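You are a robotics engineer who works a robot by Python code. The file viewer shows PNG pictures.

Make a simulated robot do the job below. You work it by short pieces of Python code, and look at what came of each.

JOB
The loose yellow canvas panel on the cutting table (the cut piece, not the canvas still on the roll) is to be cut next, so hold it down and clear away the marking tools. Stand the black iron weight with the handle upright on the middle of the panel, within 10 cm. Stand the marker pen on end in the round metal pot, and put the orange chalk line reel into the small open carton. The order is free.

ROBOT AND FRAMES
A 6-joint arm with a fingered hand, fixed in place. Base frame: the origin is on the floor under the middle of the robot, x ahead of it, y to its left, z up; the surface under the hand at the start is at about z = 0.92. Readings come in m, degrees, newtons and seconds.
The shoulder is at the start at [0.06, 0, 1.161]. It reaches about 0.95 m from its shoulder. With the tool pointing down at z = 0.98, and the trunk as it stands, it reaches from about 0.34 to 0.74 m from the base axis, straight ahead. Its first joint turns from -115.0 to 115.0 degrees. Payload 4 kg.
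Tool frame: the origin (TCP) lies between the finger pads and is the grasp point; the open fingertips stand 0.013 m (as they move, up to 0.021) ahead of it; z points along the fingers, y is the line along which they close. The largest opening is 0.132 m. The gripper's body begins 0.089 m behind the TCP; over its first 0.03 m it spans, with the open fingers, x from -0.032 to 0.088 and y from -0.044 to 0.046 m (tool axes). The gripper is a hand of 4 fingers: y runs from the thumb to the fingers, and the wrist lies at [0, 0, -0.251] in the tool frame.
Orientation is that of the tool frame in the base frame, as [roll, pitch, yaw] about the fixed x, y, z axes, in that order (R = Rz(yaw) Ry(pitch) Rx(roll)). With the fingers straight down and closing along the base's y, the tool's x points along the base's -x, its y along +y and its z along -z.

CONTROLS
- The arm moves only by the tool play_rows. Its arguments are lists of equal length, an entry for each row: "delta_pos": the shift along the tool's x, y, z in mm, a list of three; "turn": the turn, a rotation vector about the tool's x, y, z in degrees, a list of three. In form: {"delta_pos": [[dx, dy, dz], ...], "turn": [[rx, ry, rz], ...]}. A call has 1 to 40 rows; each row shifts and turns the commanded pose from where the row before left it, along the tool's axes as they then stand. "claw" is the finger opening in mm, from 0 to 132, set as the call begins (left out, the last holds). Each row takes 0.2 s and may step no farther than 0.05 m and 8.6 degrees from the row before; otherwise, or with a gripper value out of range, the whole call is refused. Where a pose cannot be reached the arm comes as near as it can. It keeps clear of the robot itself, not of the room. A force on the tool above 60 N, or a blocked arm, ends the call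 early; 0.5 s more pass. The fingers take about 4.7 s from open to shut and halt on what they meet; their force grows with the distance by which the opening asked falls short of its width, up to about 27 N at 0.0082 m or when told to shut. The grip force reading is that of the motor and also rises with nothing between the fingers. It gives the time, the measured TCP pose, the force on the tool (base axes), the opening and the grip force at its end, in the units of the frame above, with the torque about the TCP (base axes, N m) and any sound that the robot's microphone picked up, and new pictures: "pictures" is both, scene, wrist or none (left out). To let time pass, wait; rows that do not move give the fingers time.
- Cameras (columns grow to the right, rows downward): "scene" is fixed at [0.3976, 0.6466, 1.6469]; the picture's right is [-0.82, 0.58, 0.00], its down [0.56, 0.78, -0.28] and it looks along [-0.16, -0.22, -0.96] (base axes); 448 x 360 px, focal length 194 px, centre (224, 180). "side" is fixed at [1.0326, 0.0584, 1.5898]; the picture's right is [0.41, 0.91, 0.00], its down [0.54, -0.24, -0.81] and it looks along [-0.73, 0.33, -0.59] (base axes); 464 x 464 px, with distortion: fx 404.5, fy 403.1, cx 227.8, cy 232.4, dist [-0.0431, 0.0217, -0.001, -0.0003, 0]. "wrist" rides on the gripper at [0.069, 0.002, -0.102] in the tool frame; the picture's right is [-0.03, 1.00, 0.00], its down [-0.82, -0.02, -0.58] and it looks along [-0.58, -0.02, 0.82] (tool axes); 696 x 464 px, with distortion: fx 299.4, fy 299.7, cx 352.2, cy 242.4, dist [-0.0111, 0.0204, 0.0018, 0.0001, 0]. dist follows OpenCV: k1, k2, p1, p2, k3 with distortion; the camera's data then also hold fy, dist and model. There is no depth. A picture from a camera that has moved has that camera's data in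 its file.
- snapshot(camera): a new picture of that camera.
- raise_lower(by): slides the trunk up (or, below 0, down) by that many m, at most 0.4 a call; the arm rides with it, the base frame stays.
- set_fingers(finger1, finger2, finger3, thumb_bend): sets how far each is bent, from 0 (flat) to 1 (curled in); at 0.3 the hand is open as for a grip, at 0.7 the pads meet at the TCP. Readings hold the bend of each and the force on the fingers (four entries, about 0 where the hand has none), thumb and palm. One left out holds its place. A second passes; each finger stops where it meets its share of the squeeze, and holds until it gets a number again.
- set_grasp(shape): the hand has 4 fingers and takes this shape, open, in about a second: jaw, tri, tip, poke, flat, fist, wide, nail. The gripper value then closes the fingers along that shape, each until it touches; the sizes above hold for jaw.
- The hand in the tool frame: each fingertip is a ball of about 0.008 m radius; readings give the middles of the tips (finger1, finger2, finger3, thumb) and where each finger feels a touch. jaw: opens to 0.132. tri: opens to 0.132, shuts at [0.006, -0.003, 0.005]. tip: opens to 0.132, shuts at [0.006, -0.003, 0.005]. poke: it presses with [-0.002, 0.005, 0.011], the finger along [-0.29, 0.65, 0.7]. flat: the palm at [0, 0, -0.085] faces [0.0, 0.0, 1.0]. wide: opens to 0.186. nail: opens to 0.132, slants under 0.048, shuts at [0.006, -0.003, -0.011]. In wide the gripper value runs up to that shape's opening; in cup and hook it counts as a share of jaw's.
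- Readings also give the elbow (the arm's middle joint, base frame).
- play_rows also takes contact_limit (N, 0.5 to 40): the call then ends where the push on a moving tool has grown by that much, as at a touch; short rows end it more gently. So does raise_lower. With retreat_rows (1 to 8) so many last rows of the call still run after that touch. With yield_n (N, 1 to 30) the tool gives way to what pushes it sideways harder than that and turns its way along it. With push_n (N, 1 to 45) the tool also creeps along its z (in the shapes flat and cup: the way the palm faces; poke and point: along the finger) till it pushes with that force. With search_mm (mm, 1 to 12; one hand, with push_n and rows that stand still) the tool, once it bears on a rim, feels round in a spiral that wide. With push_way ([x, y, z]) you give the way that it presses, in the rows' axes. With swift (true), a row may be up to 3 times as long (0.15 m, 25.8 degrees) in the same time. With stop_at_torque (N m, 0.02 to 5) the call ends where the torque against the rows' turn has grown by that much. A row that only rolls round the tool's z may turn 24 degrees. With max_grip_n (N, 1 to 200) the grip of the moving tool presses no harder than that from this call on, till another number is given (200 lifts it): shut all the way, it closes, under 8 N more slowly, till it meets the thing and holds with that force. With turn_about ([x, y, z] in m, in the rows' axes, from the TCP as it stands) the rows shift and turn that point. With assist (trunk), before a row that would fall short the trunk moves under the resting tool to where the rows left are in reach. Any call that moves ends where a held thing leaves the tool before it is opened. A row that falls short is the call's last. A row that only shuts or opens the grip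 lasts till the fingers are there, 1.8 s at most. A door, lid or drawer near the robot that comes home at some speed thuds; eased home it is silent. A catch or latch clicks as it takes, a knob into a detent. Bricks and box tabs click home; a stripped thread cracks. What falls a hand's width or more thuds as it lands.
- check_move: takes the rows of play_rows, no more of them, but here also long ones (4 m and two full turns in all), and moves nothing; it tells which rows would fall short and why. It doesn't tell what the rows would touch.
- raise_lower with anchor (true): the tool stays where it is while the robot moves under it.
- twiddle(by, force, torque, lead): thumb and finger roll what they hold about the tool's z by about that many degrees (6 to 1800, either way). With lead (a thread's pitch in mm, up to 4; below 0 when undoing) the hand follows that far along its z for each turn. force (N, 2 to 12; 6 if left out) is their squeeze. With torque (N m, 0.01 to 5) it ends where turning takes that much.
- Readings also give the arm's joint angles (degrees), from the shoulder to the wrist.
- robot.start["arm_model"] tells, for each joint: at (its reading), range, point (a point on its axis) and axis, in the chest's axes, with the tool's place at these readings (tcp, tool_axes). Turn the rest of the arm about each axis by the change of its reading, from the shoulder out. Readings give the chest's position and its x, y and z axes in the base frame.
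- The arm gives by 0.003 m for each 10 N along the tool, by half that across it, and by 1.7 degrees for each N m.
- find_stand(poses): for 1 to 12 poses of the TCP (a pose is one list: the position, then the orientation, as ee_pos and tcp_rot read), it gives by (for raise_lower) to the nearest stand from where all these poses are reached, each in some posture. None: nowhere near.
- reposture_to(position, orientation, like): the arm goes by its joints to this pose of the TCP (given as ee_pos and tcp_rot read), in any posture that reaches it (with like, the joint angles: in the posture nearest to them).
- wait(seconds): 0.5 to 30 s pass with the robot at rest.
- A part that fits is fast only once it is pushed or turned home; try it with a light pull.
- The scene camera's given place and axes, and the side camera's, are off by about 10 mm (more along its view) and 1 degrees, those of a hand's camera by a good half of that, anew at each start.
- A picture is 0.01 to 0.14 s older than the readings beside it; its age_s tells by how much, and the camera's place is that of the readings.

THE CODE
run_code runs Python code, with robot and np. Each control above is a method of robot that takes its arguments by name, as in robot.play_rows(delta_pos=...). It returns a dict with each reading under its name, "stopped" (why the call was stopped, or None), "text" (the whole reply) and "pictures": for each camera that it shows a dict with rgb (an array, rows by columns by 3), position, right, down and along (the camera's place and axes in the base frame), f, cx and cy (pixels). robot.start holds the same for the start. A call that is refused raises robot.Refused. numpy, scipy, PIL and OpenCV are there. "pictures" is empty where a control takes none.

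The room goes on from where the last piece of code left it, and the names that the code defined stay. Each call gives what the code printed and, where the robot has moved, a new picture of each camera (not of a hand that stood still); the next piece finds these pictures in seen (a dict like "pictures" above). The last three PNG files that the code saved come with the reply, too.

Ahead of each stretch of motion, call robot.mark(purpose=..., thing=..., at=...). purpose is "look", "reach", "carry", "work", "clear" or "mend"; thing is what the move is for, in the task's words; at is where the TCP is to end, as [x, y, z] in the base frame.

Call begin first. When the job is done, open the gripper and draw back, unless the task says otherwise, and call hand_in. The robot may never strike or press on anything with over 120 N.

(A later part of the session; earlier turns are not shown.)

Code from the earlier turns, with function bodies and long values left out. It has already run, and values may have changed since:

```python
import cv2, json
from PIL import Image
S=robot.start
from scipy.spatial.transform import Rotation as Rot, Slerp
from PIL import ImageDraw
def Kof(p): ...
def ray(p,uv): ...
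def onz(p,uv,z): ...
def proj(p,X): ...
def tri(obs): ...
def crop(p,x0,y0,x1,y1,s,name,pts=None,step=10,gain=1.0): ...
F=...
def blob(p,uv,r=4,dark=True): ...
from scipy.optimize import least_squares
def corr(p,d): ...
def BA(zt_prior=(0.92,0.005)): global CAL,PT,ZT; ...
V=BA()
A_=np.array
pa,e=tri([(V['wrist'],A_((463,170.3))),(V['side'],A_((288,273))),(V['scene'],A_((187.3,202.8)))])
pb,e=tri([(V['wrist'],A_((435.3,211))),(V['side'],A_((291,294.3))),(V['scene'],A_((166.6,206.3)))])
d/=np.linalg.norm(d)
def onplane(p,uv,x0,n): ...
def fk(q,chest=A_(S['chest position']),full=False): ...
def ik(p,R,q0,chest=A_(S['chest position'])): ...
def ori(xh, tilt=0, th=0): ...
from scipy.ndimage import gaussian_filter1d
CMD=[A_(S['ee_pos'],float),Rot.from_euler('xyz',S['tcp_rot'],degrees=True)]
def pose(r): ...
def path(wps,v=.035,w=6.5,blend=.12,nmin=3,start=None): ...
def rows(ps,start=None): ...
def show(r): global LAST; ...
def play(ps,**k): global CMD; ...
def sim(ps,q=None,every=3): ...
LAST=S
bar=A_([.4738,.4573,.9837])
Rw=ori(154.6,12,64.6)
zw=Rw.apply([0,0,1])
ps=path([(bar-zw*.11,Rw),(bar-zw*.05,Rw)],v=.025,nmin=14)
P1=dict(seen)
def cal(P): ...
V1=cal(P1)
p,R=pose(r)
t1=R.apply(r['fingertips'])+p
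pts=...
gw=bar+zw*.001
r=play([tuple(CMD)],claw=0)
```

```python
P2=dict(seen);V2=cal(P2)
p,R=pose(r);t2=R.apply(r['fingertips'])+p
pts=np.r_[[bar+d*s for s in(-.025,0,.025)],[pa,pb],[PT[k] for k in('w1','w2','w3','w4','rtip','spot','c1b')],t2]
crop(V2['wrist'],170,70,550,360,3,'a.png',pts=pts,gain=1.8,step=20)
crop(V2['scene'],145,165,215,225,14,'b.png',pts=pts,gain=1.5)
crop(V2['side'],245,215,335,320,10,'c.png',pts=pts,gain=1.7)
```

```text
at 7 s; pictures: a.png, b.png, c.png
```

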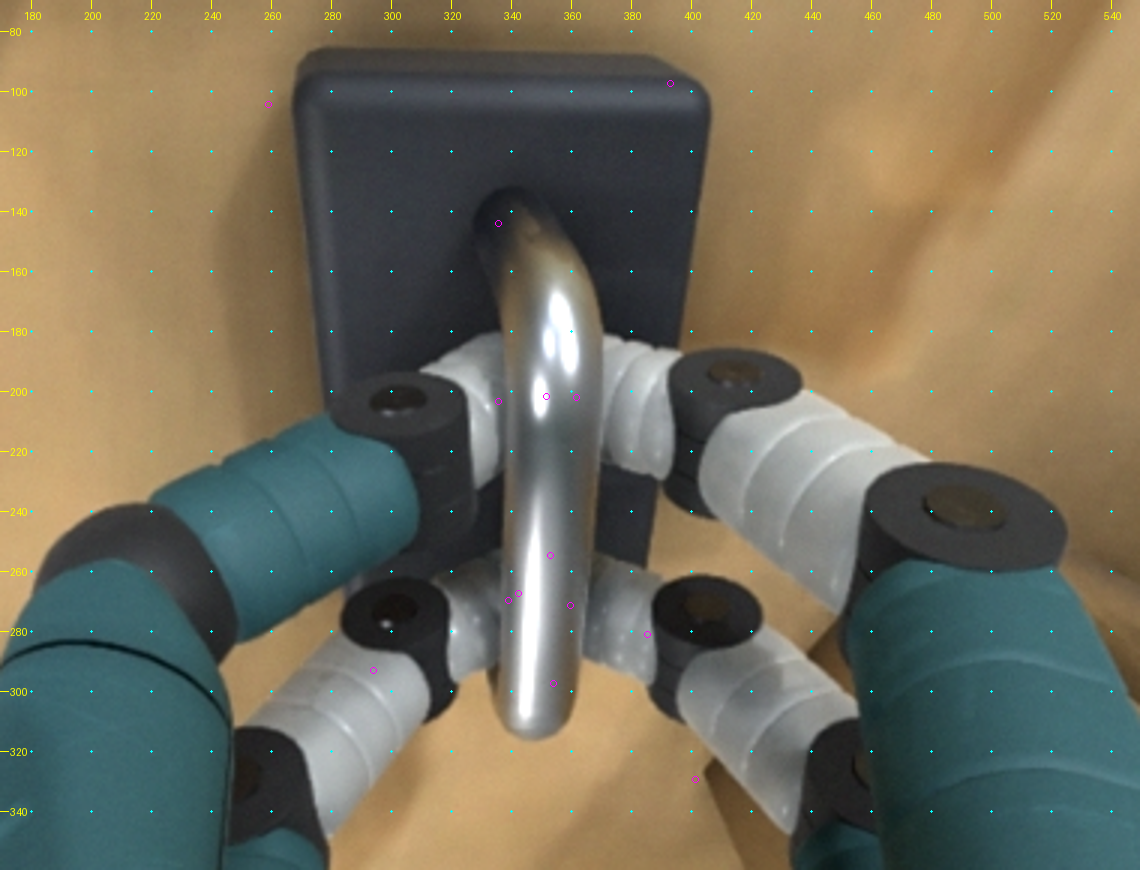

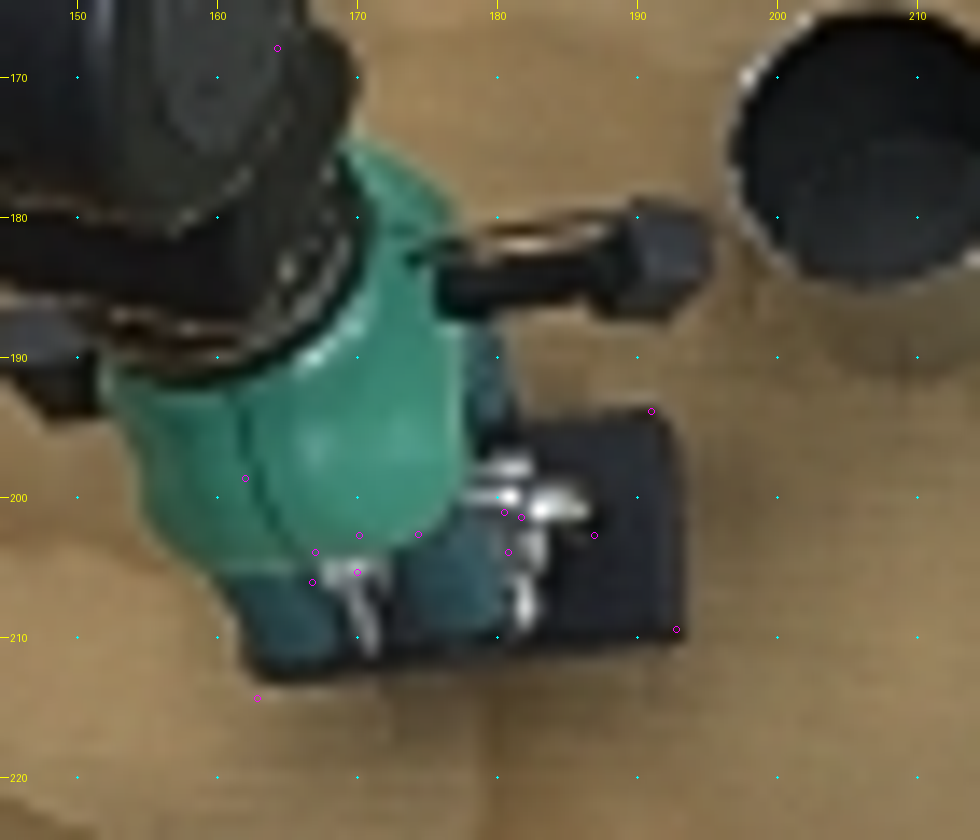

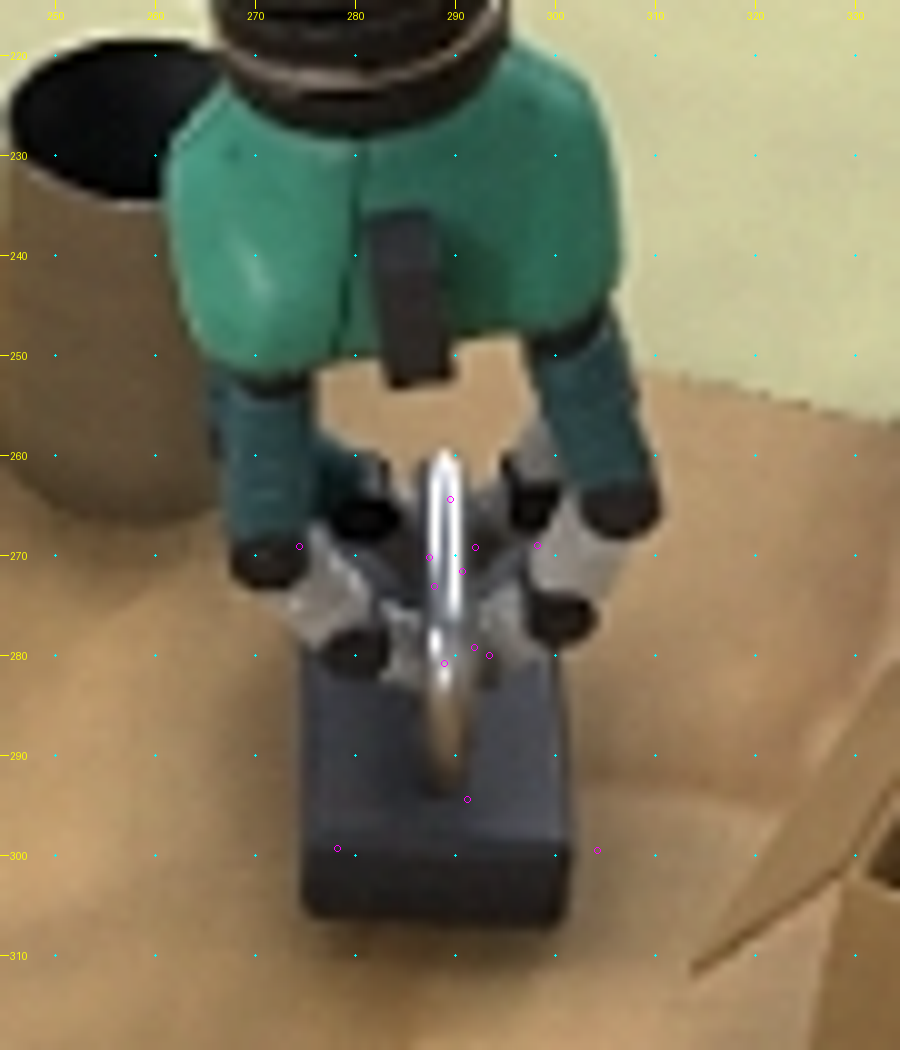

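```python
def pol(rr,h,z): return A_([.06+rr*np.cos(np.radians(h)),rr*np.sin(np.radians(h)),z])
def Rwt(a): return ori(154.6+a,12,64.6+a)
tgt=A_([.04,.722,.977])
wp=[(gw+[0,0,.085],Rw),(pol(.645,57,1.11),Rwt(5)),(pol(.67,68,1.11),Rwt(12)),(pol(.695,80,1.085),Rwt(20)),(tgt+[0,0,.07],Rwt(27)),(tgt+[0,0,.022],Rwt(27))]
ps=path(wp,v=.024);print(len(ps));sim(ps)
c=robot.check_move(**rows(ps));print(c['text'])
if 'every row is in reach' in c['text']:
    robot.mark(purpose='carry',thing='black iron weight to the middle of the loose yellow canvas panel',at=tgt.tolist())
    r=play(ps)
```

```text
30
0 [0.474 0.457 0.991] [-46.  47.   0.  83.   6.  39. -23.] dq 1.3 e 0.0
3 [0.473 0.459 1.053] [-46.  42.   0.  79.   5.  47. -21.] dq 3.1 e 0.0
6 [0.441 0.501 1.09 ] [-51.  42.   0.  72.   4.  54. -18.] dq 2.6 e 0.0
9 [0.397 0.552 1.11 ] [-58.  44.   0.  65.   3.  60. -14.] dq 2.1 e 0.0
12 [0.341 0.597 1.11 ] [-64.  46.   0.  60.   2.  62. -11.] dq 2.1 e 0.0
15 [0.281 0.636 1.104] [-70.  49.   0.  55.   2.  64.  -9.] dq 2.1 e 0.0
18 [0.217 0.667 1.092] [-76.  52.   0.  51.   1.  65.  -7.] dq 2.0 e 0.0
21 [0.152 0.692 1.077] [-82.  56.   0.  46.   1.  66.  -4.] dq 2.0 e 0.0
24 [0.085 0.71  1.059] [-88.  60.   0.  42.   0.  67.  -2.] dq 2.2 e 0.0
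27 [0.041 0.722 1.022] [-92.  64.   0.  38.  -0.  65.   0.] dq 2.4 e 0.0
29 [0.04  0.722 0.999] [-92.  65.   0.  41.  -0.  62.   0.] dq 1.1 e 0.0
every row is in reach
fingertips at the last pose, as now bent (base frame): [[0.02, 0.726, 0.998], [0.056, 0.726, 0.998], [0.056, 0.716, 0.995], [0.02, 0.715, 0.995]]
clock: 13.9
ee_pos: [0.0381, 0.7215, 1.0]
tcp_rot: [168.2, -0.1, -178.1]
ft_force: [0.5, -0.6, -14.3]
moment: [0.05, 0.04, 0.02]
width: 0.0005
gripper_force: 27.0
shape: jaw
bend: [0.73, 0.73, 0.71, 0.7]
finger forces: [0.0, 0.0, 0.0, 0.0, 0.1, 0.0]
fingertips: [[0.0182, 0.0028, 0.0034], [-0.0183, 0.0015, 0.0022], [-0.018, -0.0066, 0.0051], [0.0182, -0.0061, 0.0042]]
joint angles: [-91.7, 65.5, 0.0, 39.6, 0.1, 63.1, -0.1]
elbow: [0.0502, 0.369, 1.2887]
joints allow a turn about the tool's z of: [170.0, -170.0]
trunk travel left (down, up): [-0.868, 0.122]
chest position: [0.0006, 0.0008, 1.1619]
chest axes: [[1.0, 0.0, -0.0001], [0.0, 1.0, -0.0012], [0.0001, 0.0012, 1.0]]
meas-cmd mm [-1.9 -0.5  1. ] deg [-0.2   0.09  0.3 ]
at 14 s; pictures: scene, wrist, side
```

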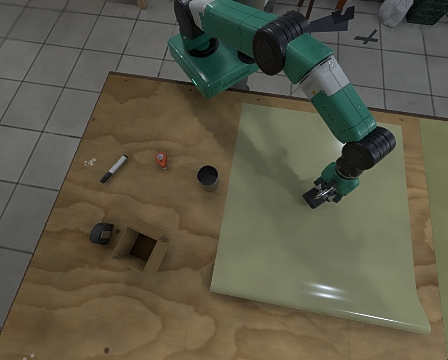

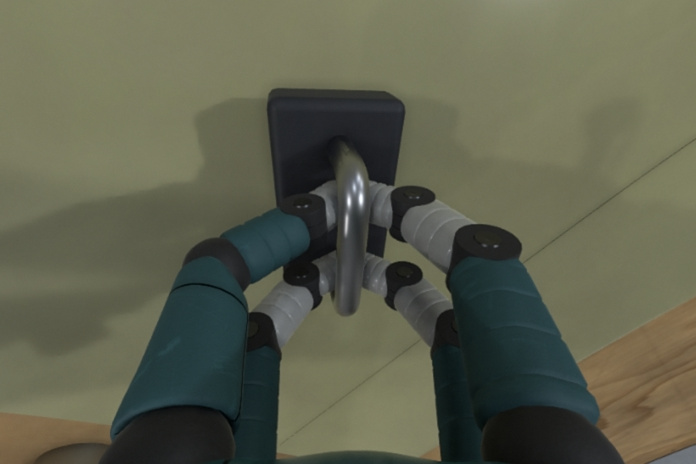

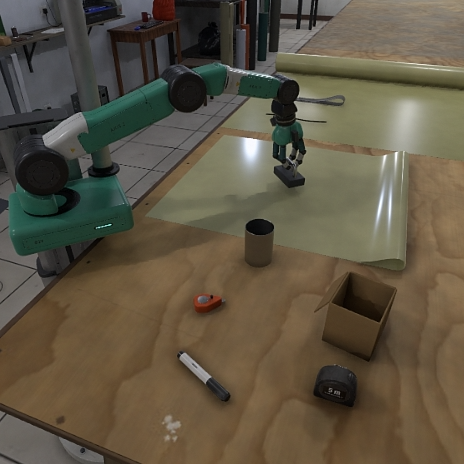

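```python
r=play(path([(A_([.04,.722,.9725]),CMD[1])],v=.0045),contact_limit=12)
```

```text
clock: 16.1
ee_pos: [0.0386, 0.7204, 0.9756]
tcp_rot: [168.2, 0.0, -178.2]
ft_force: [0.6, -0.6, -10.4]
moment: [0.02, -0.07, 0.01]
width: 0.0005
gripper_force: 26.8
shape: jaw
bend: [0.73, 0.73, 0.71, 0.7]
finger forces: [0.1, 0.1, 0.0, 0.0, 0.0, 0.0]
fingertips: [[0.0182, 0.0028, 0.0034], [-0.0178, 0.0018, 0.0032], [-0.018, -0.0066, 0.0051], [0.0183, -0.0074, 0.0043]]
joint angles: [-91.7, 66.7, 0.0, 41.7, -0.2, 59.8, 0.0]
elbow: [0.049, 0.3764, 1.2821]
joints allow a turn about the tool's z of: [170.0, -170.0]
trunk travel left (down, up): [-0.868, 0.122]
chest position: [0.0006, 0.0006, 1.1619]
chest axes: [[1.0, 0.0, -0.0001], [0.0, 1.0, -0.001], [0.0001, 0.001, 1.0]]
meas-cmd mm [-1.4 -1.6  3.1] deg [-0.2  -0.01  0.2 ]
at 16 s; pictures: scene, wrist, side
```

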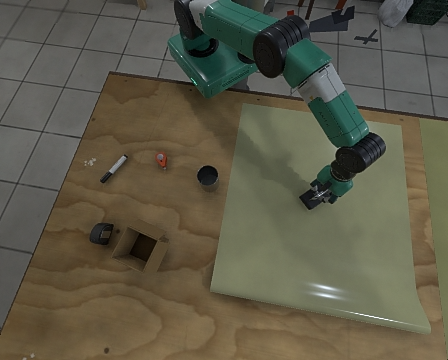

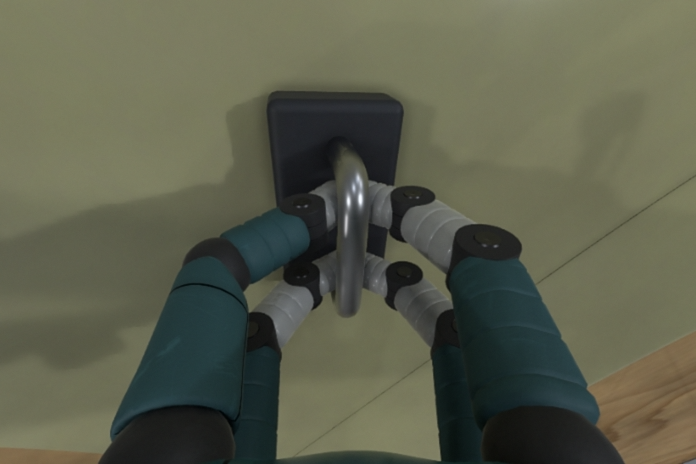

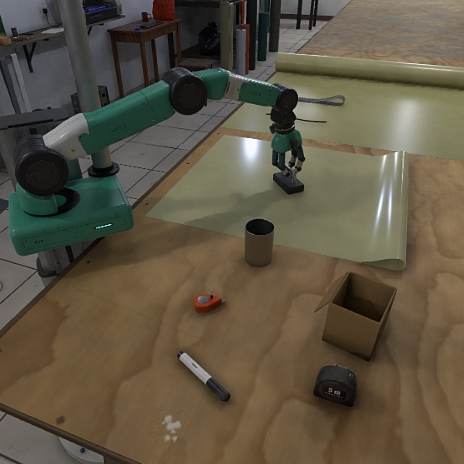

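```python
def toolcam(p,r):
    pp,R=pose(r);q=dict(p);q['position']=R.inv().apply(p['position']-pp)
    for k in('right','down','along'):q[k]=R.inv().apply(p[k])
    return q
TC=toolcam(V['wrist'],S);print(TC['position'])
for nm,uvs in [(132,[(588,257),(561,199),(632,270),(588,206)]),(50,[(562,249),(486,195),(602,260),(511,200)]),(0,[(491,238),(414,194),(525,247),(437,197)])]:
    print(nm,[(onplane(TC,uv,A_([.028,0,0]),A_([1.,0,0]))[1:]*1000).round(1) for uv in uvs])
cs=A_([tri([(V[c],A_(F[k][c])) for c in('side','scene')])[0] for k in['c1','c2','c3','c4']])
cb=cs.copy();cb[:,2]=.9204
crop(V2['wrist'],380,220,696,464,4,'a.png',pts=np.r_[cs,cb],gain=1.8,step=20)
crop(V['side'],305,262,405,368,10,'b.png',pts=np.r_[cs,cb],gain=2.2)
crop(V['scene'],100,210,175,280,14,'c.png',pts=np.r_[cs,cb],gain=2.0)
print(cs.mean(0),[np.linalg.norm(cs[i]-cs[i-1]).round(4) for i in range(4)],[np.degrees(np.arctan2(*(cs[i]-cs[i-1])[1::-1])).round(1) for i in range(4)])
```

```text
[ 0.07544367  0.00106651 -0.10772273]
132 [array([ 58.4, -48.9]), array([ 69.1, -18.1]), array([ 65. , -53.9]), array([ 74.6, -23.2])]
50 [array([ 54. , -45.5]), array([ 45.9, -14. ]), array([ 60.9, -50.1]), array([ 52.7, -18.1])]
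0 [array([ 37.9, -39.9]), array([ 21.4, -12.1]), array([ 45.1, -44.3]), array([ 28.8, -14.8])]
[0.63449362 0.51856789 1.0305305 ] [np.float64(0.1052), np.float64(0.0956), np.float64(0.1059), np.float64(0.0949)] [np.float64(-57.6), np.float64(32.9), np.float64(122.8), np.float64(-146.6)]
at 16 s; pictures: a.png, b.png, c.png
```

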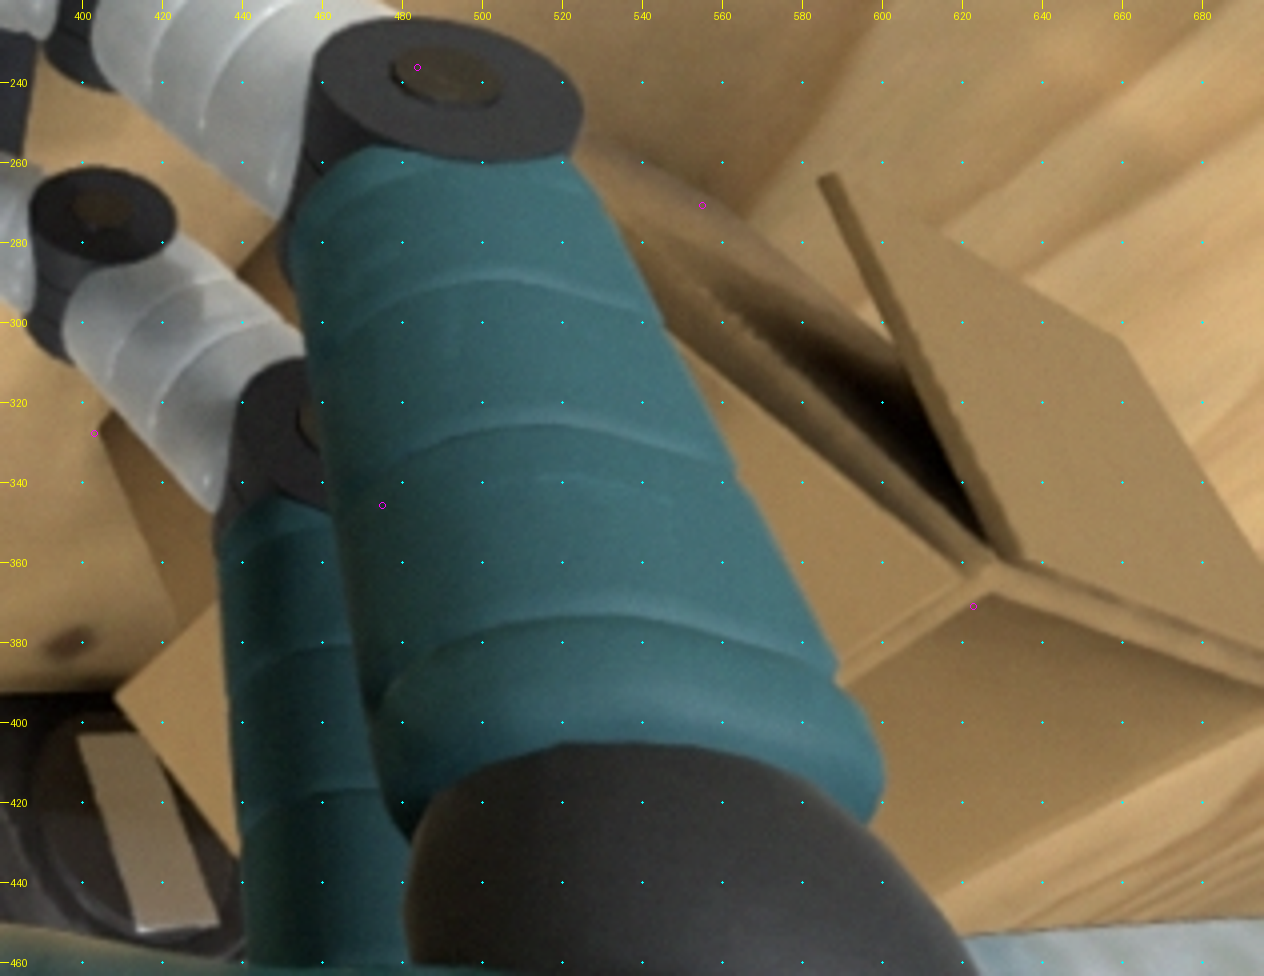

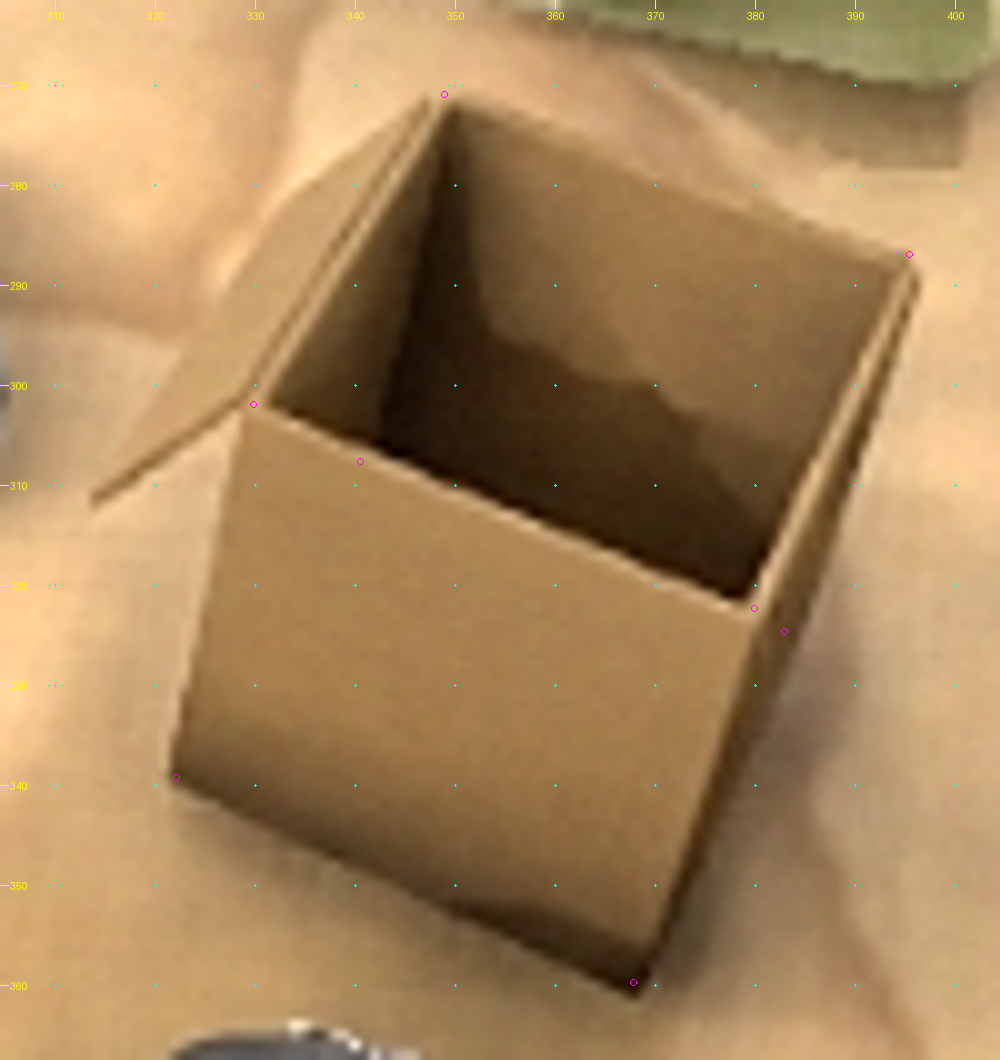

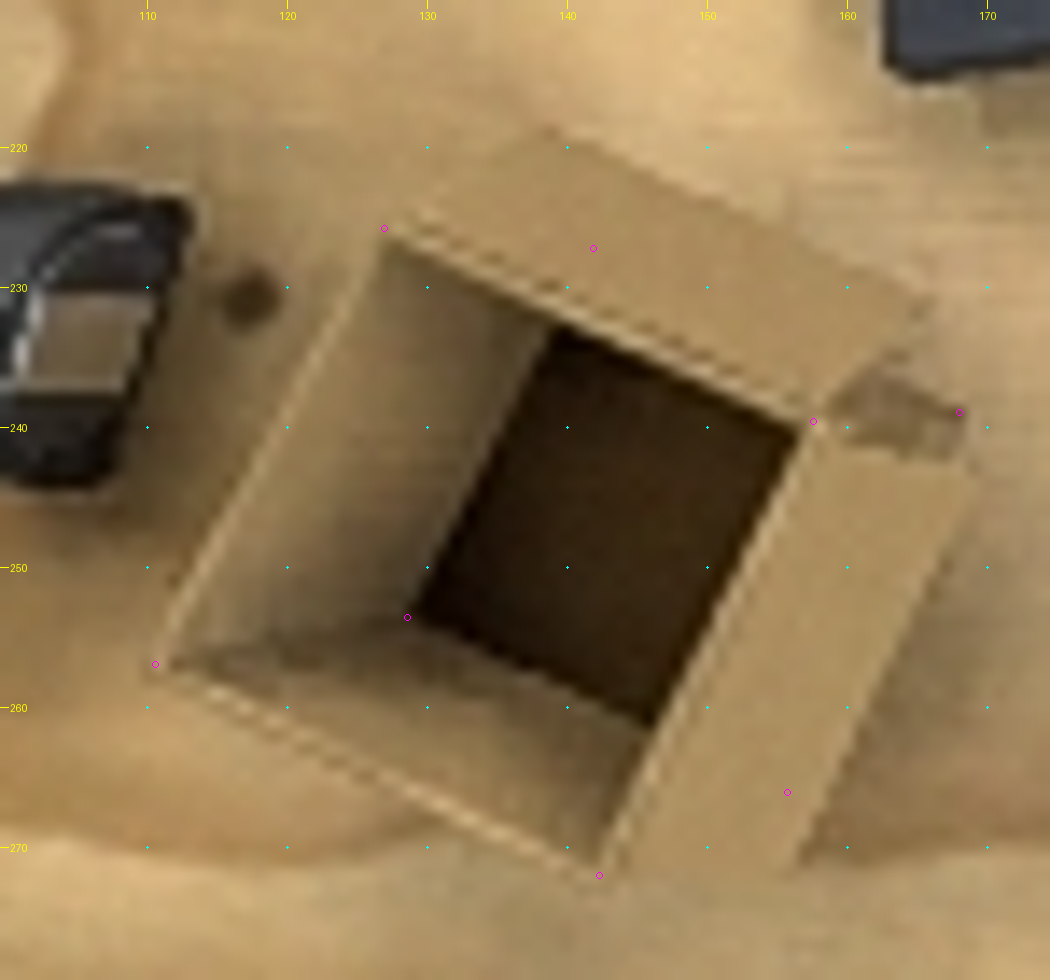

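```python
zt_=CMD[1].apply([0,0,1])
robot.mark(purpose='clear',thing='black iron weight with the handle',at=(CMD[0]-zt_*.08).tolist())
r=play([tuple(CMD)],claw=44)
gr=A_([.4318,.2590,.9395]);Rr=ori(77)
wp=[(CMD[0]-zt_*.085,CMD[1]),(A_([.13,.61,1.115]),ori(158,8,80)),(A_([.33,.385,1.115]),ori(103,1,60)),(gr+[0,0,.115],Rr),(gr+[0,0,.05],Rr)]
ps=path(wp,v=.036);print(len(ps));sim(ps)
c=robot.check_move(**rows(ps));print(c['text'])
if 'every row is in reach' in c['text'] and r['width']>.035 and abs(r['ft_force'][2])<3:
    robot.mark(purpose='reach',thing='orange chalk line reel',at=gr.tolist())
    r=play(ps,claw=56)
```

```text
clock: 17.9
ee_pos: [0.0394, 0.7213, 0.975]
tcp_rot: [168.0, 0.1, -178.3]
ft_force: [-0.1, -0.8, 0.0]
mean force: [0.21, -0.19, -2.03]
moment: [0.0, 0.0, -0.04]
width: 0.0444
gripper_force: 0.1
shape: jaw
bend: [0.57, 0.57, 0.57, 0.56]
finger forces: [0.0, 0.1, 0.0, 0.1, 0.1, 0.0]
fingertips: [[0.018, 0.0292, 0.005], [-0.0173, 0.0301, 0.0052], [-0.0178, -0.0298, 0.0051], [0.0186, -0.0301, 0.0054]]
joint angles: [-91.7, 66.9, 0.0, 41.7, -0.1, 59.5, -0.1]
elbow: [0.0483, 0.3723, 1.2793]
joints allow a turn about the tool's z of: [170.0, -170.0]
trunk travel left (down, up): [-0.868, 0.122]
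chest position: [-0.0005, 0.0001, 1.161]
chest axes: [[1.0, 0.0, 0.0], [0.0, 1.0, -0.0001], [0.0, 0.0001, 1.0]]
meas-cmd mm [-0.6 -0.7  2.5] deg [ 0.  -0.1  0.1]
24
0 [0.04  0.72  0.984] [-92.  66.   0.  42.   0.  60.  -0.] dq 1.2 e 0.0
3 [0.055 0.689 1.062] [-90.  55.   0.  51.  -0.  63.   3.] dq 4.7 e 0.0
6 [0.119 0.621 1.106] [-85.  43.   0.  67.  -1.  62.  14.] dq 4.8 e 0.0
9 [0.187 0.545 1.115] [-77.  34.   0.  82.  -1.  58.  25.] dq 4.8 e 0.0
12 [0.256 0.468 1.115] [-67.  28.   0.  93.  -0.  55.  34.] dq 3.5 e 0.0
15 [0.324 0.391 1.113] [-56.  25.   0.  99.   0.  55.  41.] dq 4.0 e 0.0
18 [0.387 0.314 1.081] [-44.  25.   0. 105.   0.  49.  45.] dq 4.1 e 0.0
21 [0.431 0.26  1.024] [-35.  30.   0. 109.   0.  41.  48.] dq 4.2 e 0.0
23 [0.432 0.259 0.99 ] [-35.  34.   0. 111.   0.  36.  48.] dq 1.7 e 0.0
every row is in reach
fingertips at the last pose, as now bent (base frame): [[0.463, 0.27, 0.985], [0.455, 0.235, 0.985], [0.397, 0.249, 0.985], [0.405, 0.284, 0.985]]
clock: 23.0
ee_pos: [0.4288, 0.2563, 0.9885]
tcp_rot: [-179.9, 0.0, 77.2]
ft_force: [-0.5, -0.7, 0.3]
moment: [-0.01, -0.01, 0.02]
width: 0.056
gripper_force: 0.0
shape: jaw
bend: [0.53, 0.53, 0.53, 0.53]
finger forces: [0.0, 0.0, 0.0, 0.1, 0.0, 0.1]
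fingertips: [[0.0185, 0.0362, 0.0055], [-0.0189, 0.0352, 0.0048], [-0.0181, -0.0354, 0.0053], [0.0176, -0.0357, 0.0054]]
joint angles: [-34.8, 33.7, 0.0, 111.3, 0.3, 34.9, 47.4]
elbow: [0.2627, 0.1411, 1.4628]
joints allow a turn about the tool's z of: [120.0, -220.0]
trunk travel left (down, up): [-0.868, 0.122]
chest position: [-0.0003, 0.0001, 1.1611]
chest axes: [[1.0, 0.0, -0.0002], [0.0, 1.0, -0.0001], [0.0002, 0.0001, 1.0]]
meas-cmd mm [-3.  -2.7 -1. ] deg [0.02 0.1  0.2 ]
at 23 s; pictures: scene, wrist, side
```

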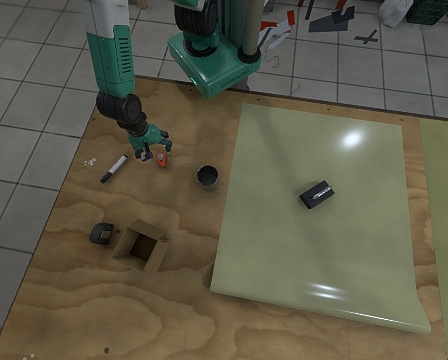

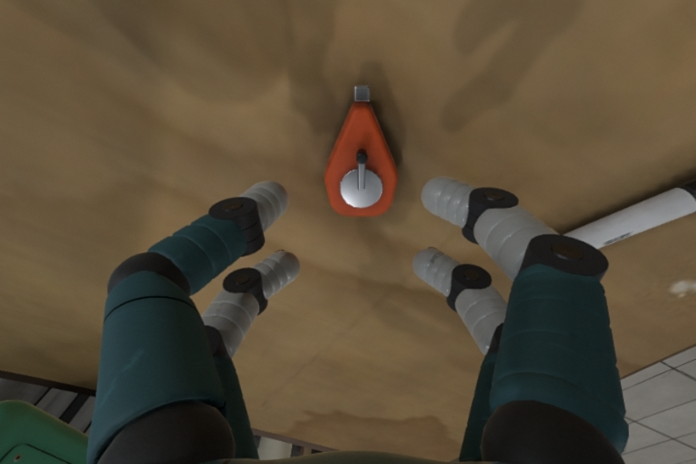

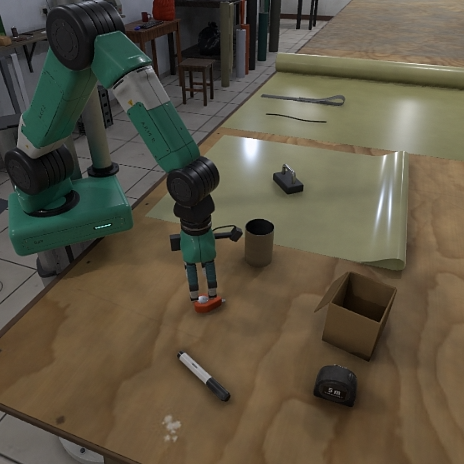

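```python
P3=dict(seen);V3=cal(P3);r3=r
def ortho(p,c,ex,z,half,name,res=.0001,pts=None,gain=1.5):
    ex=A_([np.cos(np.radians(ex)),np.sin(np.radians(ex)),0]);ey=A_([-ex[1],ex[0],0])
    n=int(half/res);g=(np.arange(2*n+1)-n)*res
    U,W=np.meshgrid(g,-g);X=A_([c[0],c[1],z])+U[...,None]*ex+W[...,None]*ey
    uv=proj(p,X.reshape(-1,3)).reshape(2*n+1,2*n+1,2).astype(np.float32)
    im=Image.fromarray(cv2.remap(np.clip(A_(p['rgb'])*gain,0,255).astype(np.uint8),uv[...,0],uv[...,1],cv2.INTER_CUBIC));dd=ImageDraw.Draw(im)
    m=int(half*100)
    for i in range(-m,m+1):
        dd.text((n+i*.01/res,2),str(i*10),fill='yellow');dd.text((2,n-i*.01/res),str(i*10),fill='yellow')
        for j in range(-m,m+1):
            x,y=n+i*.01/res,n-j*.01/res;dd.ellipse([x-1.5,y-1.5,x+1.5,y+1.5],fill='cyan')
    if pts is not None:
        for q in pts:
            q=A_(q)-A_([c[0],c[1],0]);x,y=n+q@ex/res,n-q@ey/res;dd.ellipse([x-4,y-4,x+4,y+4],outline='magenta')
    im.save(name)
p,R=pose(r);t3=R.apply(r['fingertips'])+p
print(fk(r['joint angles'],A_(r['chest position']))[0], p, toolcam(V3['wrist'],r)['position'])
ortho(V3['wrist'],gr,77,.941,.056,'a.png',pts=t3)
crop(V3['wrist'],230,70,480,290,5,'b.png',pts=np.r_[t3,[PT[k] for k in('disc','knob','rtip')]],gain=1.5)
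crop(V3['side'],165,215,255,320,10,'c.png',pts=t3,gain=1.7)
print(tri([(V3['wrist'],A_((361.5,188.5))),(V1['wrist'],A_((55.5,260))),(V['wrist'],A_(F['disc']['wrist']))]))
```

```text
[0.42920905 0.257851   0.98894204] [0.4288 0.2563 0.9885] [ 0.07809079 -0.00040784 -0.10592396]
(array([0.43208276, 0.25972533, 0.94087401]), [array([0.6, 3.1]), array([2. , 0.2]), array([ 0.8, -0.7])])
at 23 s; pictures: a.png, b.png, c.png
```

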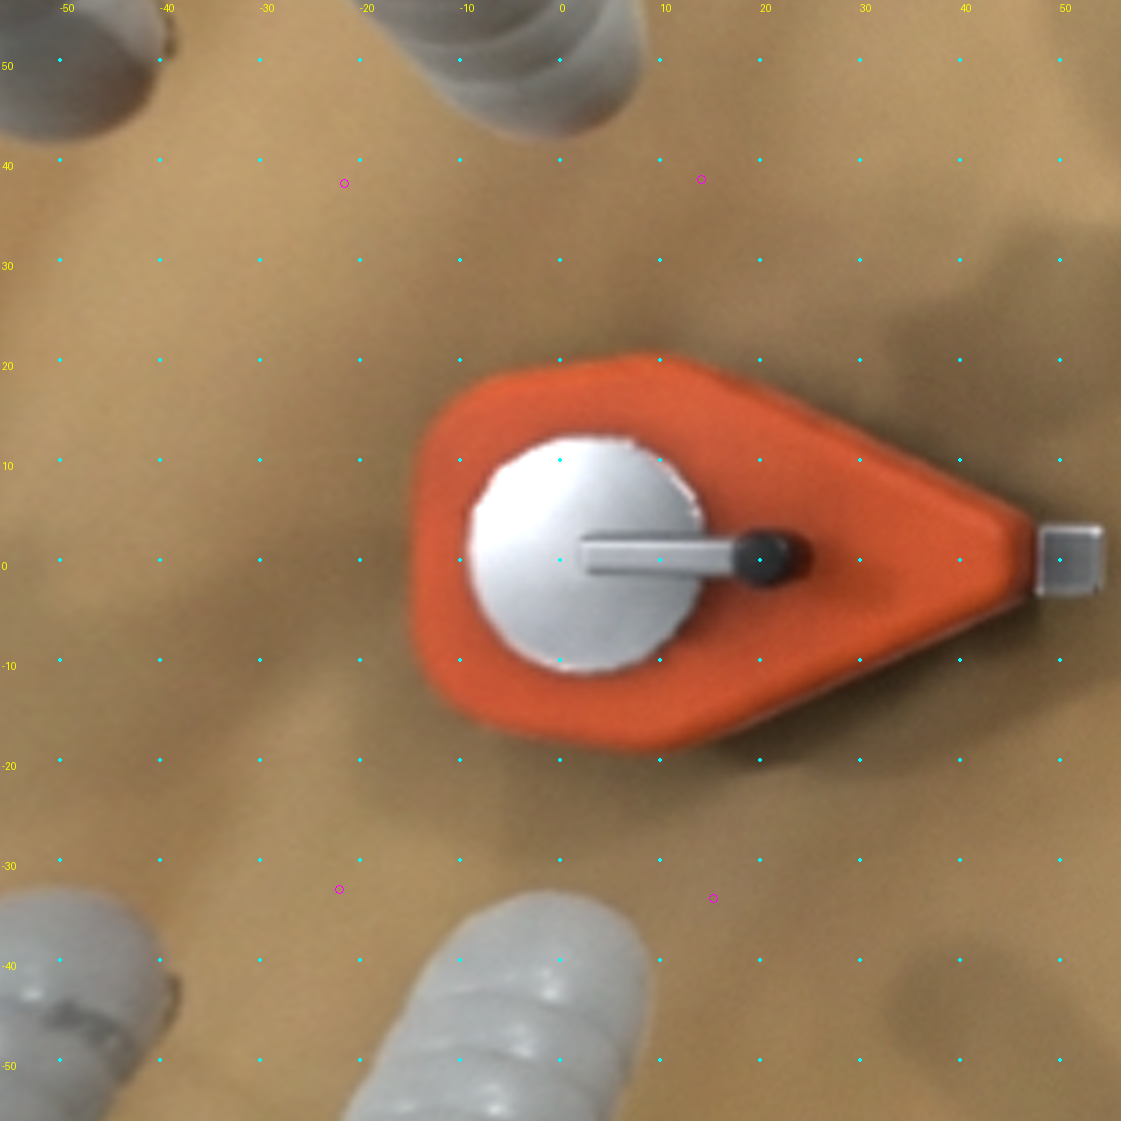

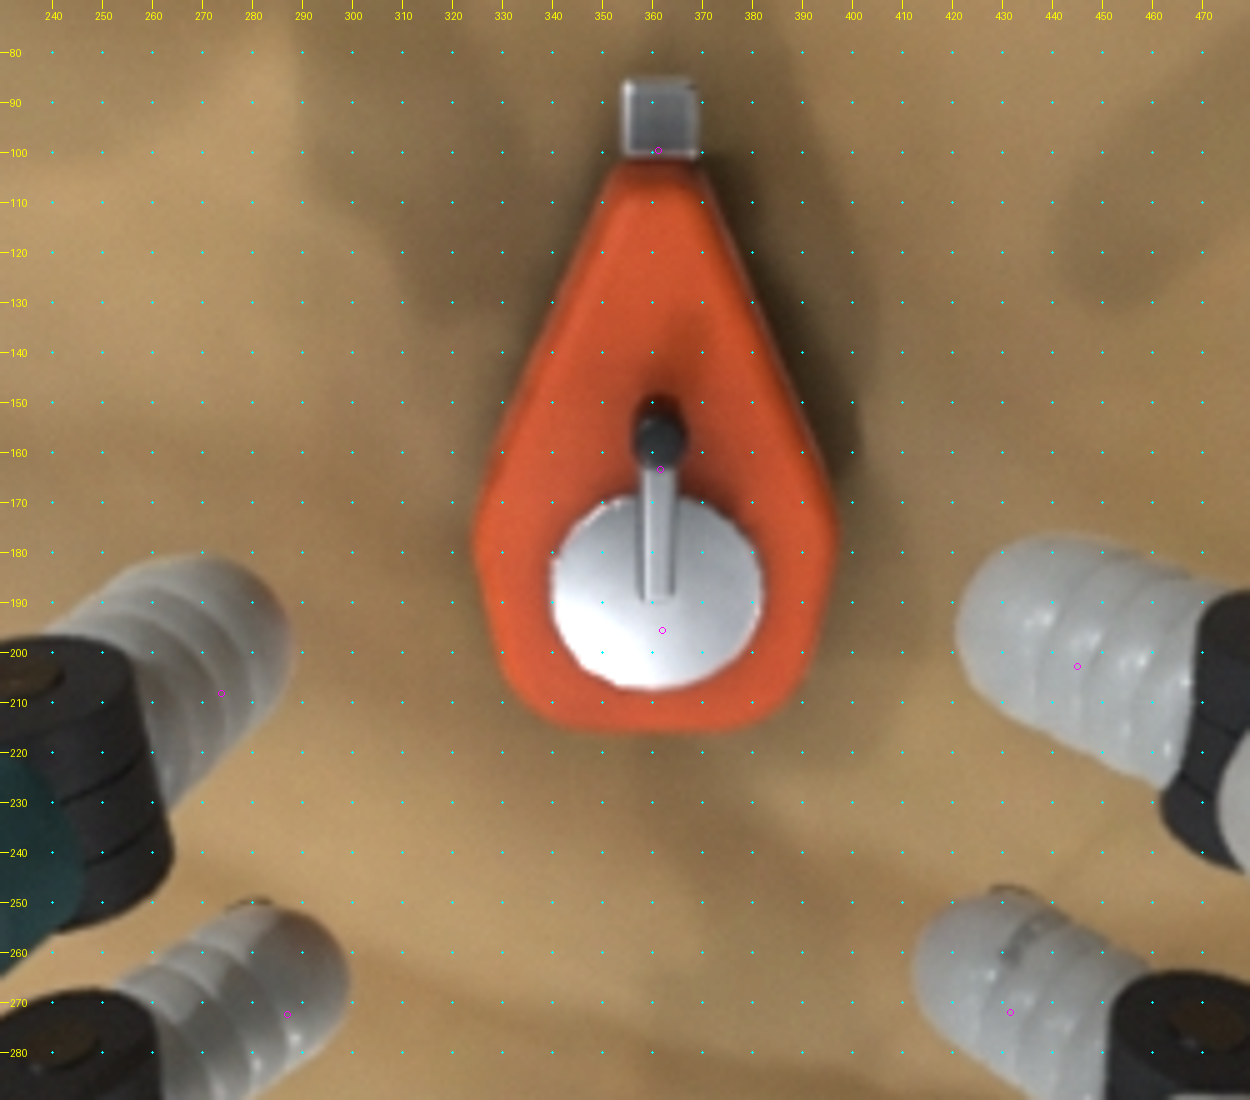

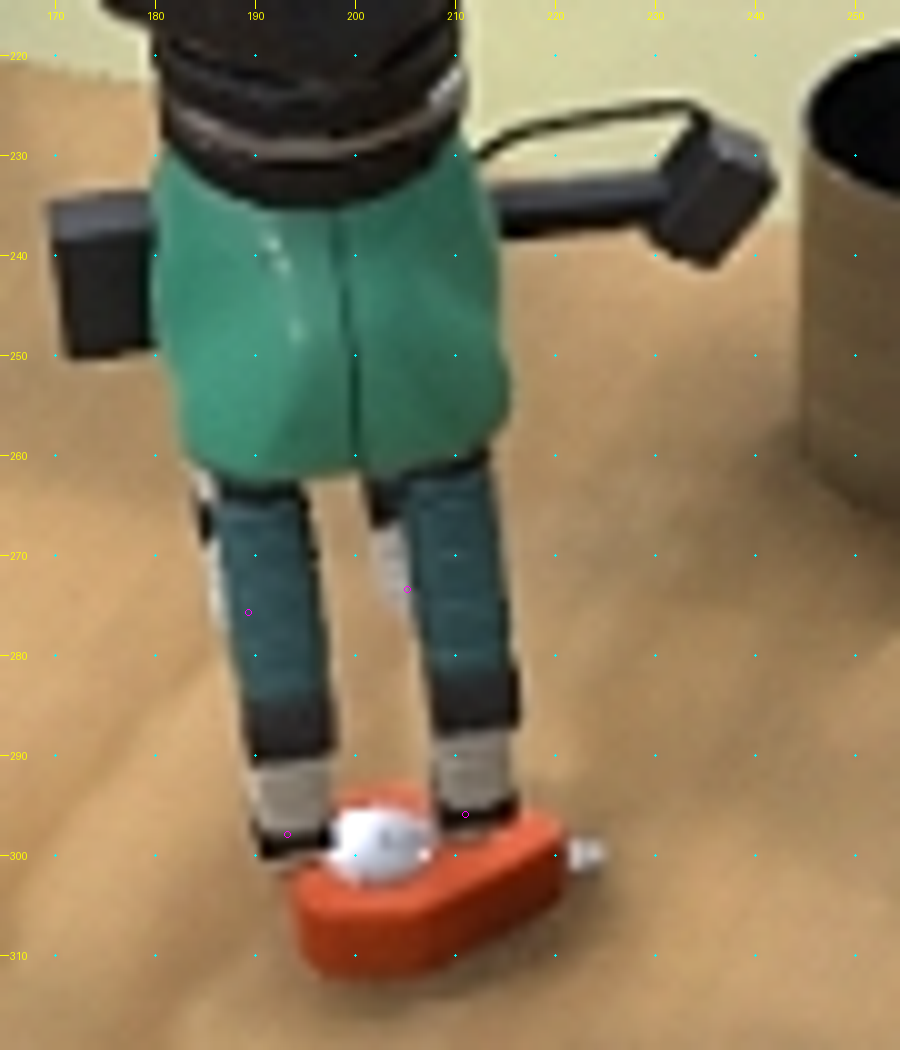

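```python
obs=[((.018,.074,.005),(534,194)),((-.018,.074,.005),(507.5,263.5)),((-.018,-.074,.005),(205.5,269)),((.018,-.074,.005),(177,202)),
     ((.018,.036,.005),(441,195.5)),((-.018,.036,.005),(429,264)),((-.018,-.036,.005),(282.5,267)),((.018,-.036,.005),(268,200))]
s=least_squares(lambda x:np.r_[np.concatenate([proj(corr(TC,x),X)[0]-uv for X,uv in obs])/1.5,x/A_([.003,.003,.003,.003,.003,.003])],np.zeros(6),x_scale=.01)
TC2=corr(TC,s.x);print(s.x.round(4),s.fun.round(1),TC2['position'])
zrel=.9888-.9432
dt=onplane(TC2,(360.8,187.8),A_([0,0,zrel]),A_([0,0,1.]));print('disc in tool',dt)
est=A_([.4319,.2592,.9432])-R.apply(dt);print('tcp est',est)
step=A_([dt[0]+.003,dt[1],.9888-.939])
print(step)
if abs(step[0])<.012 and abs(step[1])<.006:
    CMD[0]=A_([.429,.257,.9888])
    g=CMD[0]+R.apply(step)
    r=play(path([(g+[0,0,.02],Rr),(g,Rr)],v=.012),claw=50)
    r=play([tuple(CMD)],claw=0,max_grip_n=12)
```

```text
[-0.0001 -0.      0.0007  0.0001  0.0002  0.0002] [-0.5  0.4  1.  -0.7 -0.7 -0.6  0.6  0.3 -0.2  0.7  0.6 -0.1 -0.6 -0.3
 -0.1  0.2 -0.  -0.   0.2  0.   0.1  0.1] [ 0.07504518  0.00096421 -0.107146  ]
disc in tool [0.00372571 0.00366133 0.0456    ]
tcp est [0.42758185 0.25636041 0.98880632]
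[0.00672571 0.00366133 0.0498    ]
clock: 24.8
ee_pos: [0.4344, 0.2648, 0.9415]
tcp_rot: [-179.9, 0.0, 77.2]
ft_force: [0.1, -0.4, -1.1]
moment: [0.04, 0.01, -0.01]
width: 0.0482
gripper_force: 0.0
shape: jaw
bend: [0.55, 0.55, 0.55, 0.55]
finger forces: [0.1, 0.0, 0.0, 0.1, 0.0, 0.0]
fingertips: [[0.0184, 0.0326, 0.0062], [-0.017, 0.0327, 0.0056], [-0.0189, -0.0325, 0.0059], [0.018, -0.0328, 0.0059]]
joint angles: [-35.1, 40.0, 0.0, 110.7, 0.3, 29.2, 47.6]
elbow: [0.2884, 0.1611, 1.4387]
joints allow a turn about the tool's z of: [120.0, -220.0]
trunk travel left (down, up): [-0.868, 0.122]
chest position: [-0.0005, -0.0001, 1.1611]
chest axes: [[1.0, 0.0, 0.0], [0.0, 1.0, 0.0001], [0.0, -0.0001, 1.0]]
meas-cmd mm [0.4 2.  2.5] deg [0.02 0.1  0.2 ]
clock: 26.5
ee_pos: [0.4344, 0.2649, 0.9412]
tcp_rot: [-179.9, 0.0, 77.2]
ft_force: [0.4, -0.3, -0.4]
mean force: [0.0, -0.03, 0.35]
moment: [-0.01, 0.01, 0.0]
width: 0.0251
gripper_force: 11.6
shape: jaw
bend: [0.64, 0.61, 0.61, 0.63]
finger forces: [10.3, 11.2, 11.1, 0.0, 10.1, 0.1]
fingertips: [[0.018, 0.0186, 0.0044], [-0.0186, 0.0228, 0.0048], [-0.0177, -0.0233, 0.0046], [0.0188, -0.0183, 0.0047]]
touch: [[0.0159, 0.0141, 0.005], [-0.0169, 0.0184, 0.0046], [-0.0176, -0.0179, 0.0053], [0.0155, -0.0131, 0.0048]]
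joint angles: [-35.2, 40.0, 0.0, 110.7, 0.3, 29.2, 47.6]
elbow: [0.2884, 0.1611, 1.4387]
joints allow a turn about the tool's z of: [120.0, -220.0]
trunk travel left (down, up): [-0.868, 0.122]
chest position: [-0.0005, -0.0, 1.161]
chest axes: [[1.0, 0.0, 0.0], [0.0, 1.0, 0.0], [0.0, 0.0, 1.0]]
meas-cmd mm [0.4 2.1 2.2] deg [0.02 0.1  0.2 ]
at 27 s; pictures: scene, wrist, side
```

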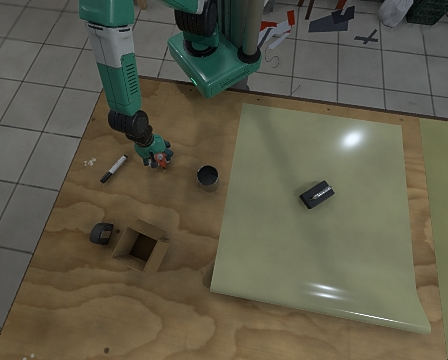

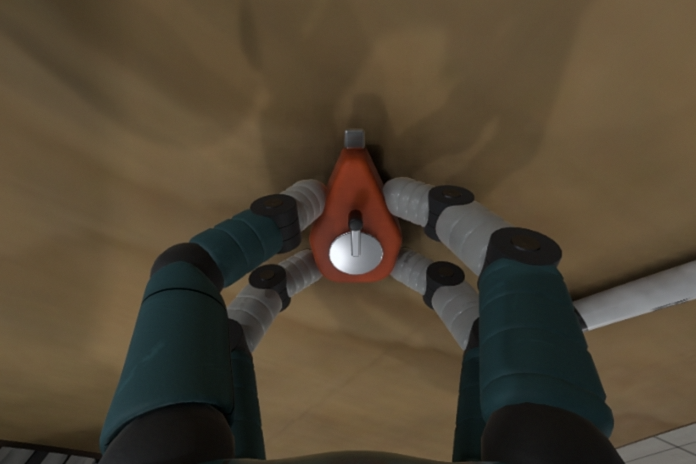

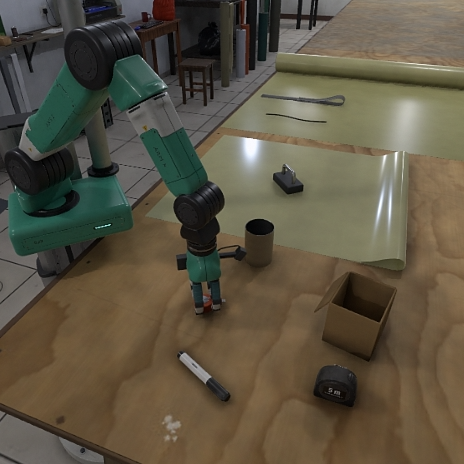

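```python
CMD[0]=CMD[0]+A_([.0003,.0012,.0015])
cc=A_([.6345,.5186,1.0305]);cu=A_([np.cos(np.radians(33)),np.sin(np.radians(33)),0]);cv_=A_([-cu[1],cu[0],0])
Rc=ori(213,25,33)
p_=CMD[0].copy()
wp=[(p_+[0,0,.07],ori(80)),(A_([.48,.33,1.085]),ori(125,7,33)),(A_([.565,.435,1.115]),ori(180,17,33)),(cc-cu*.006+[0,0,.085],Rc),(cc+cu*.002+[0,0,.052],Rc)]
ps=path(wp,v=.03,w=7);print(len(ps));q=sim(ps)
pf=cc+cu*.006-[0,0,.015];print(ik(pf,Rc,q))
c=robot.check_move(**rows(ps+[(pf,Rc)]));print(c['text'])
if 'every row is in reach' in c['text']:
    robot.mark(purpose='carry',thing='orange chalk line reel into the small open carton',at=pf.tolist())
    r=play(ps)
```

```text
25
0 [0.434 0.264 0.95 ] [-35.  39.   0. 111.   0.  31.  48.] dq 1.4 e 0.0
3 [0.439 0.271 1.016] [-36.  32.   0. 107.  -0.  40.  41.] dq 3.8 e 0.0
6 [0.46  0.301 1.052] [-37.  31.   0. 100.  -1.  44.  23.] dq 6.3 e 0.0
9 [0.482 0.332 1.083] [-39.  32.   0.  93.  -1.  48.   4.] dq 6.4 e 0.0
12 [0.513 0.37  1.096] [-40.  36.   0.  83.  -3.  51. -14.] dq 6.0 e 0.0
15 [0.544 0.409 1.108] [-41.  40.   0.  73.  -4.  53. -33.] dq 6.7 e 0.0
18 [0.579 0.452 1.115] [-42.  47.   0.  59.  -4.  56. -53.] dq 6.2 e 0.0
21 [0.618 0.501 1.114] [-43.  58.   0.  38.  -5.  61. -72.] dq 8.0 e 0.0
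24 [0.636 0.52  1.082] [-43.  65.   0.  28.  -5.  62. -78.] dq 1.1 e 0.0
(array([-43.46136058,  67.33052279,   0.        ,  36.21380026,
        -5.5898179 ,  51.96130131, -77.04661617]), np.float64(3.6034255148861084e-13))
every row is in reach
fingertips at the last pose, as now bent (base frame): [[0.618, 0.531, 1.004], [0.643, 0.552, 1.019], [0.668, 0.514, 1.019], [0.637, 0.5, 1.003]]
clock: 31.9
ee_pos: [0.6391, 0.5199, 1.0835]
tcp_rot: [179.7, 25.1, -147.2]
ft_force: [0.6, 0.4, -0.9]
moment: [0.02, -0.01, 0.05]
width: 0.025
gripper_force: 12.7
shape: jaw
bend: [0.64, 0.61, 0.61, 0.63]
finger forces: [10.3, 11.3, 10.9, 0.0, 10.2, 0.0]
fingertips: [[0.018, 0.0186, 0.0044], [-0.0186, 0.0228, 0.0048], [-0.0177, -0.0233, 0.0046], [0.0188, -0.0183, 0.0047]]
touch: [[0.016, 0.0144, 0.0049], [-0.0164, 0.0182, 0.0052], [-0.0175, -0.0184, 0.0049], [0.0164, -0.0138, 0.0052]]
joint angles: [-43.3, 65.8, 0.0, 26.7, -4.7, 62.8, -78.2]
elbow: [0.3287, 0.252, 1.2875]
joints allow a turn about the tool's z of: [250.0, -90.0]
trunk travel left (down, up): [-0.868, 0.122]
chest position: [-0.0003, 0.0002, 1.161]
chest axes: [[1.0, 0.0, -0.0002], [0.0, 1.0, -0.0002], [0.0002, 0.0002, 1.0]]
meas-cmd mm [2.9 0.2 1. ] deg [ 0.28  0.06 -0.07]
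at 32 s; pictures: scene, wrist, side
```

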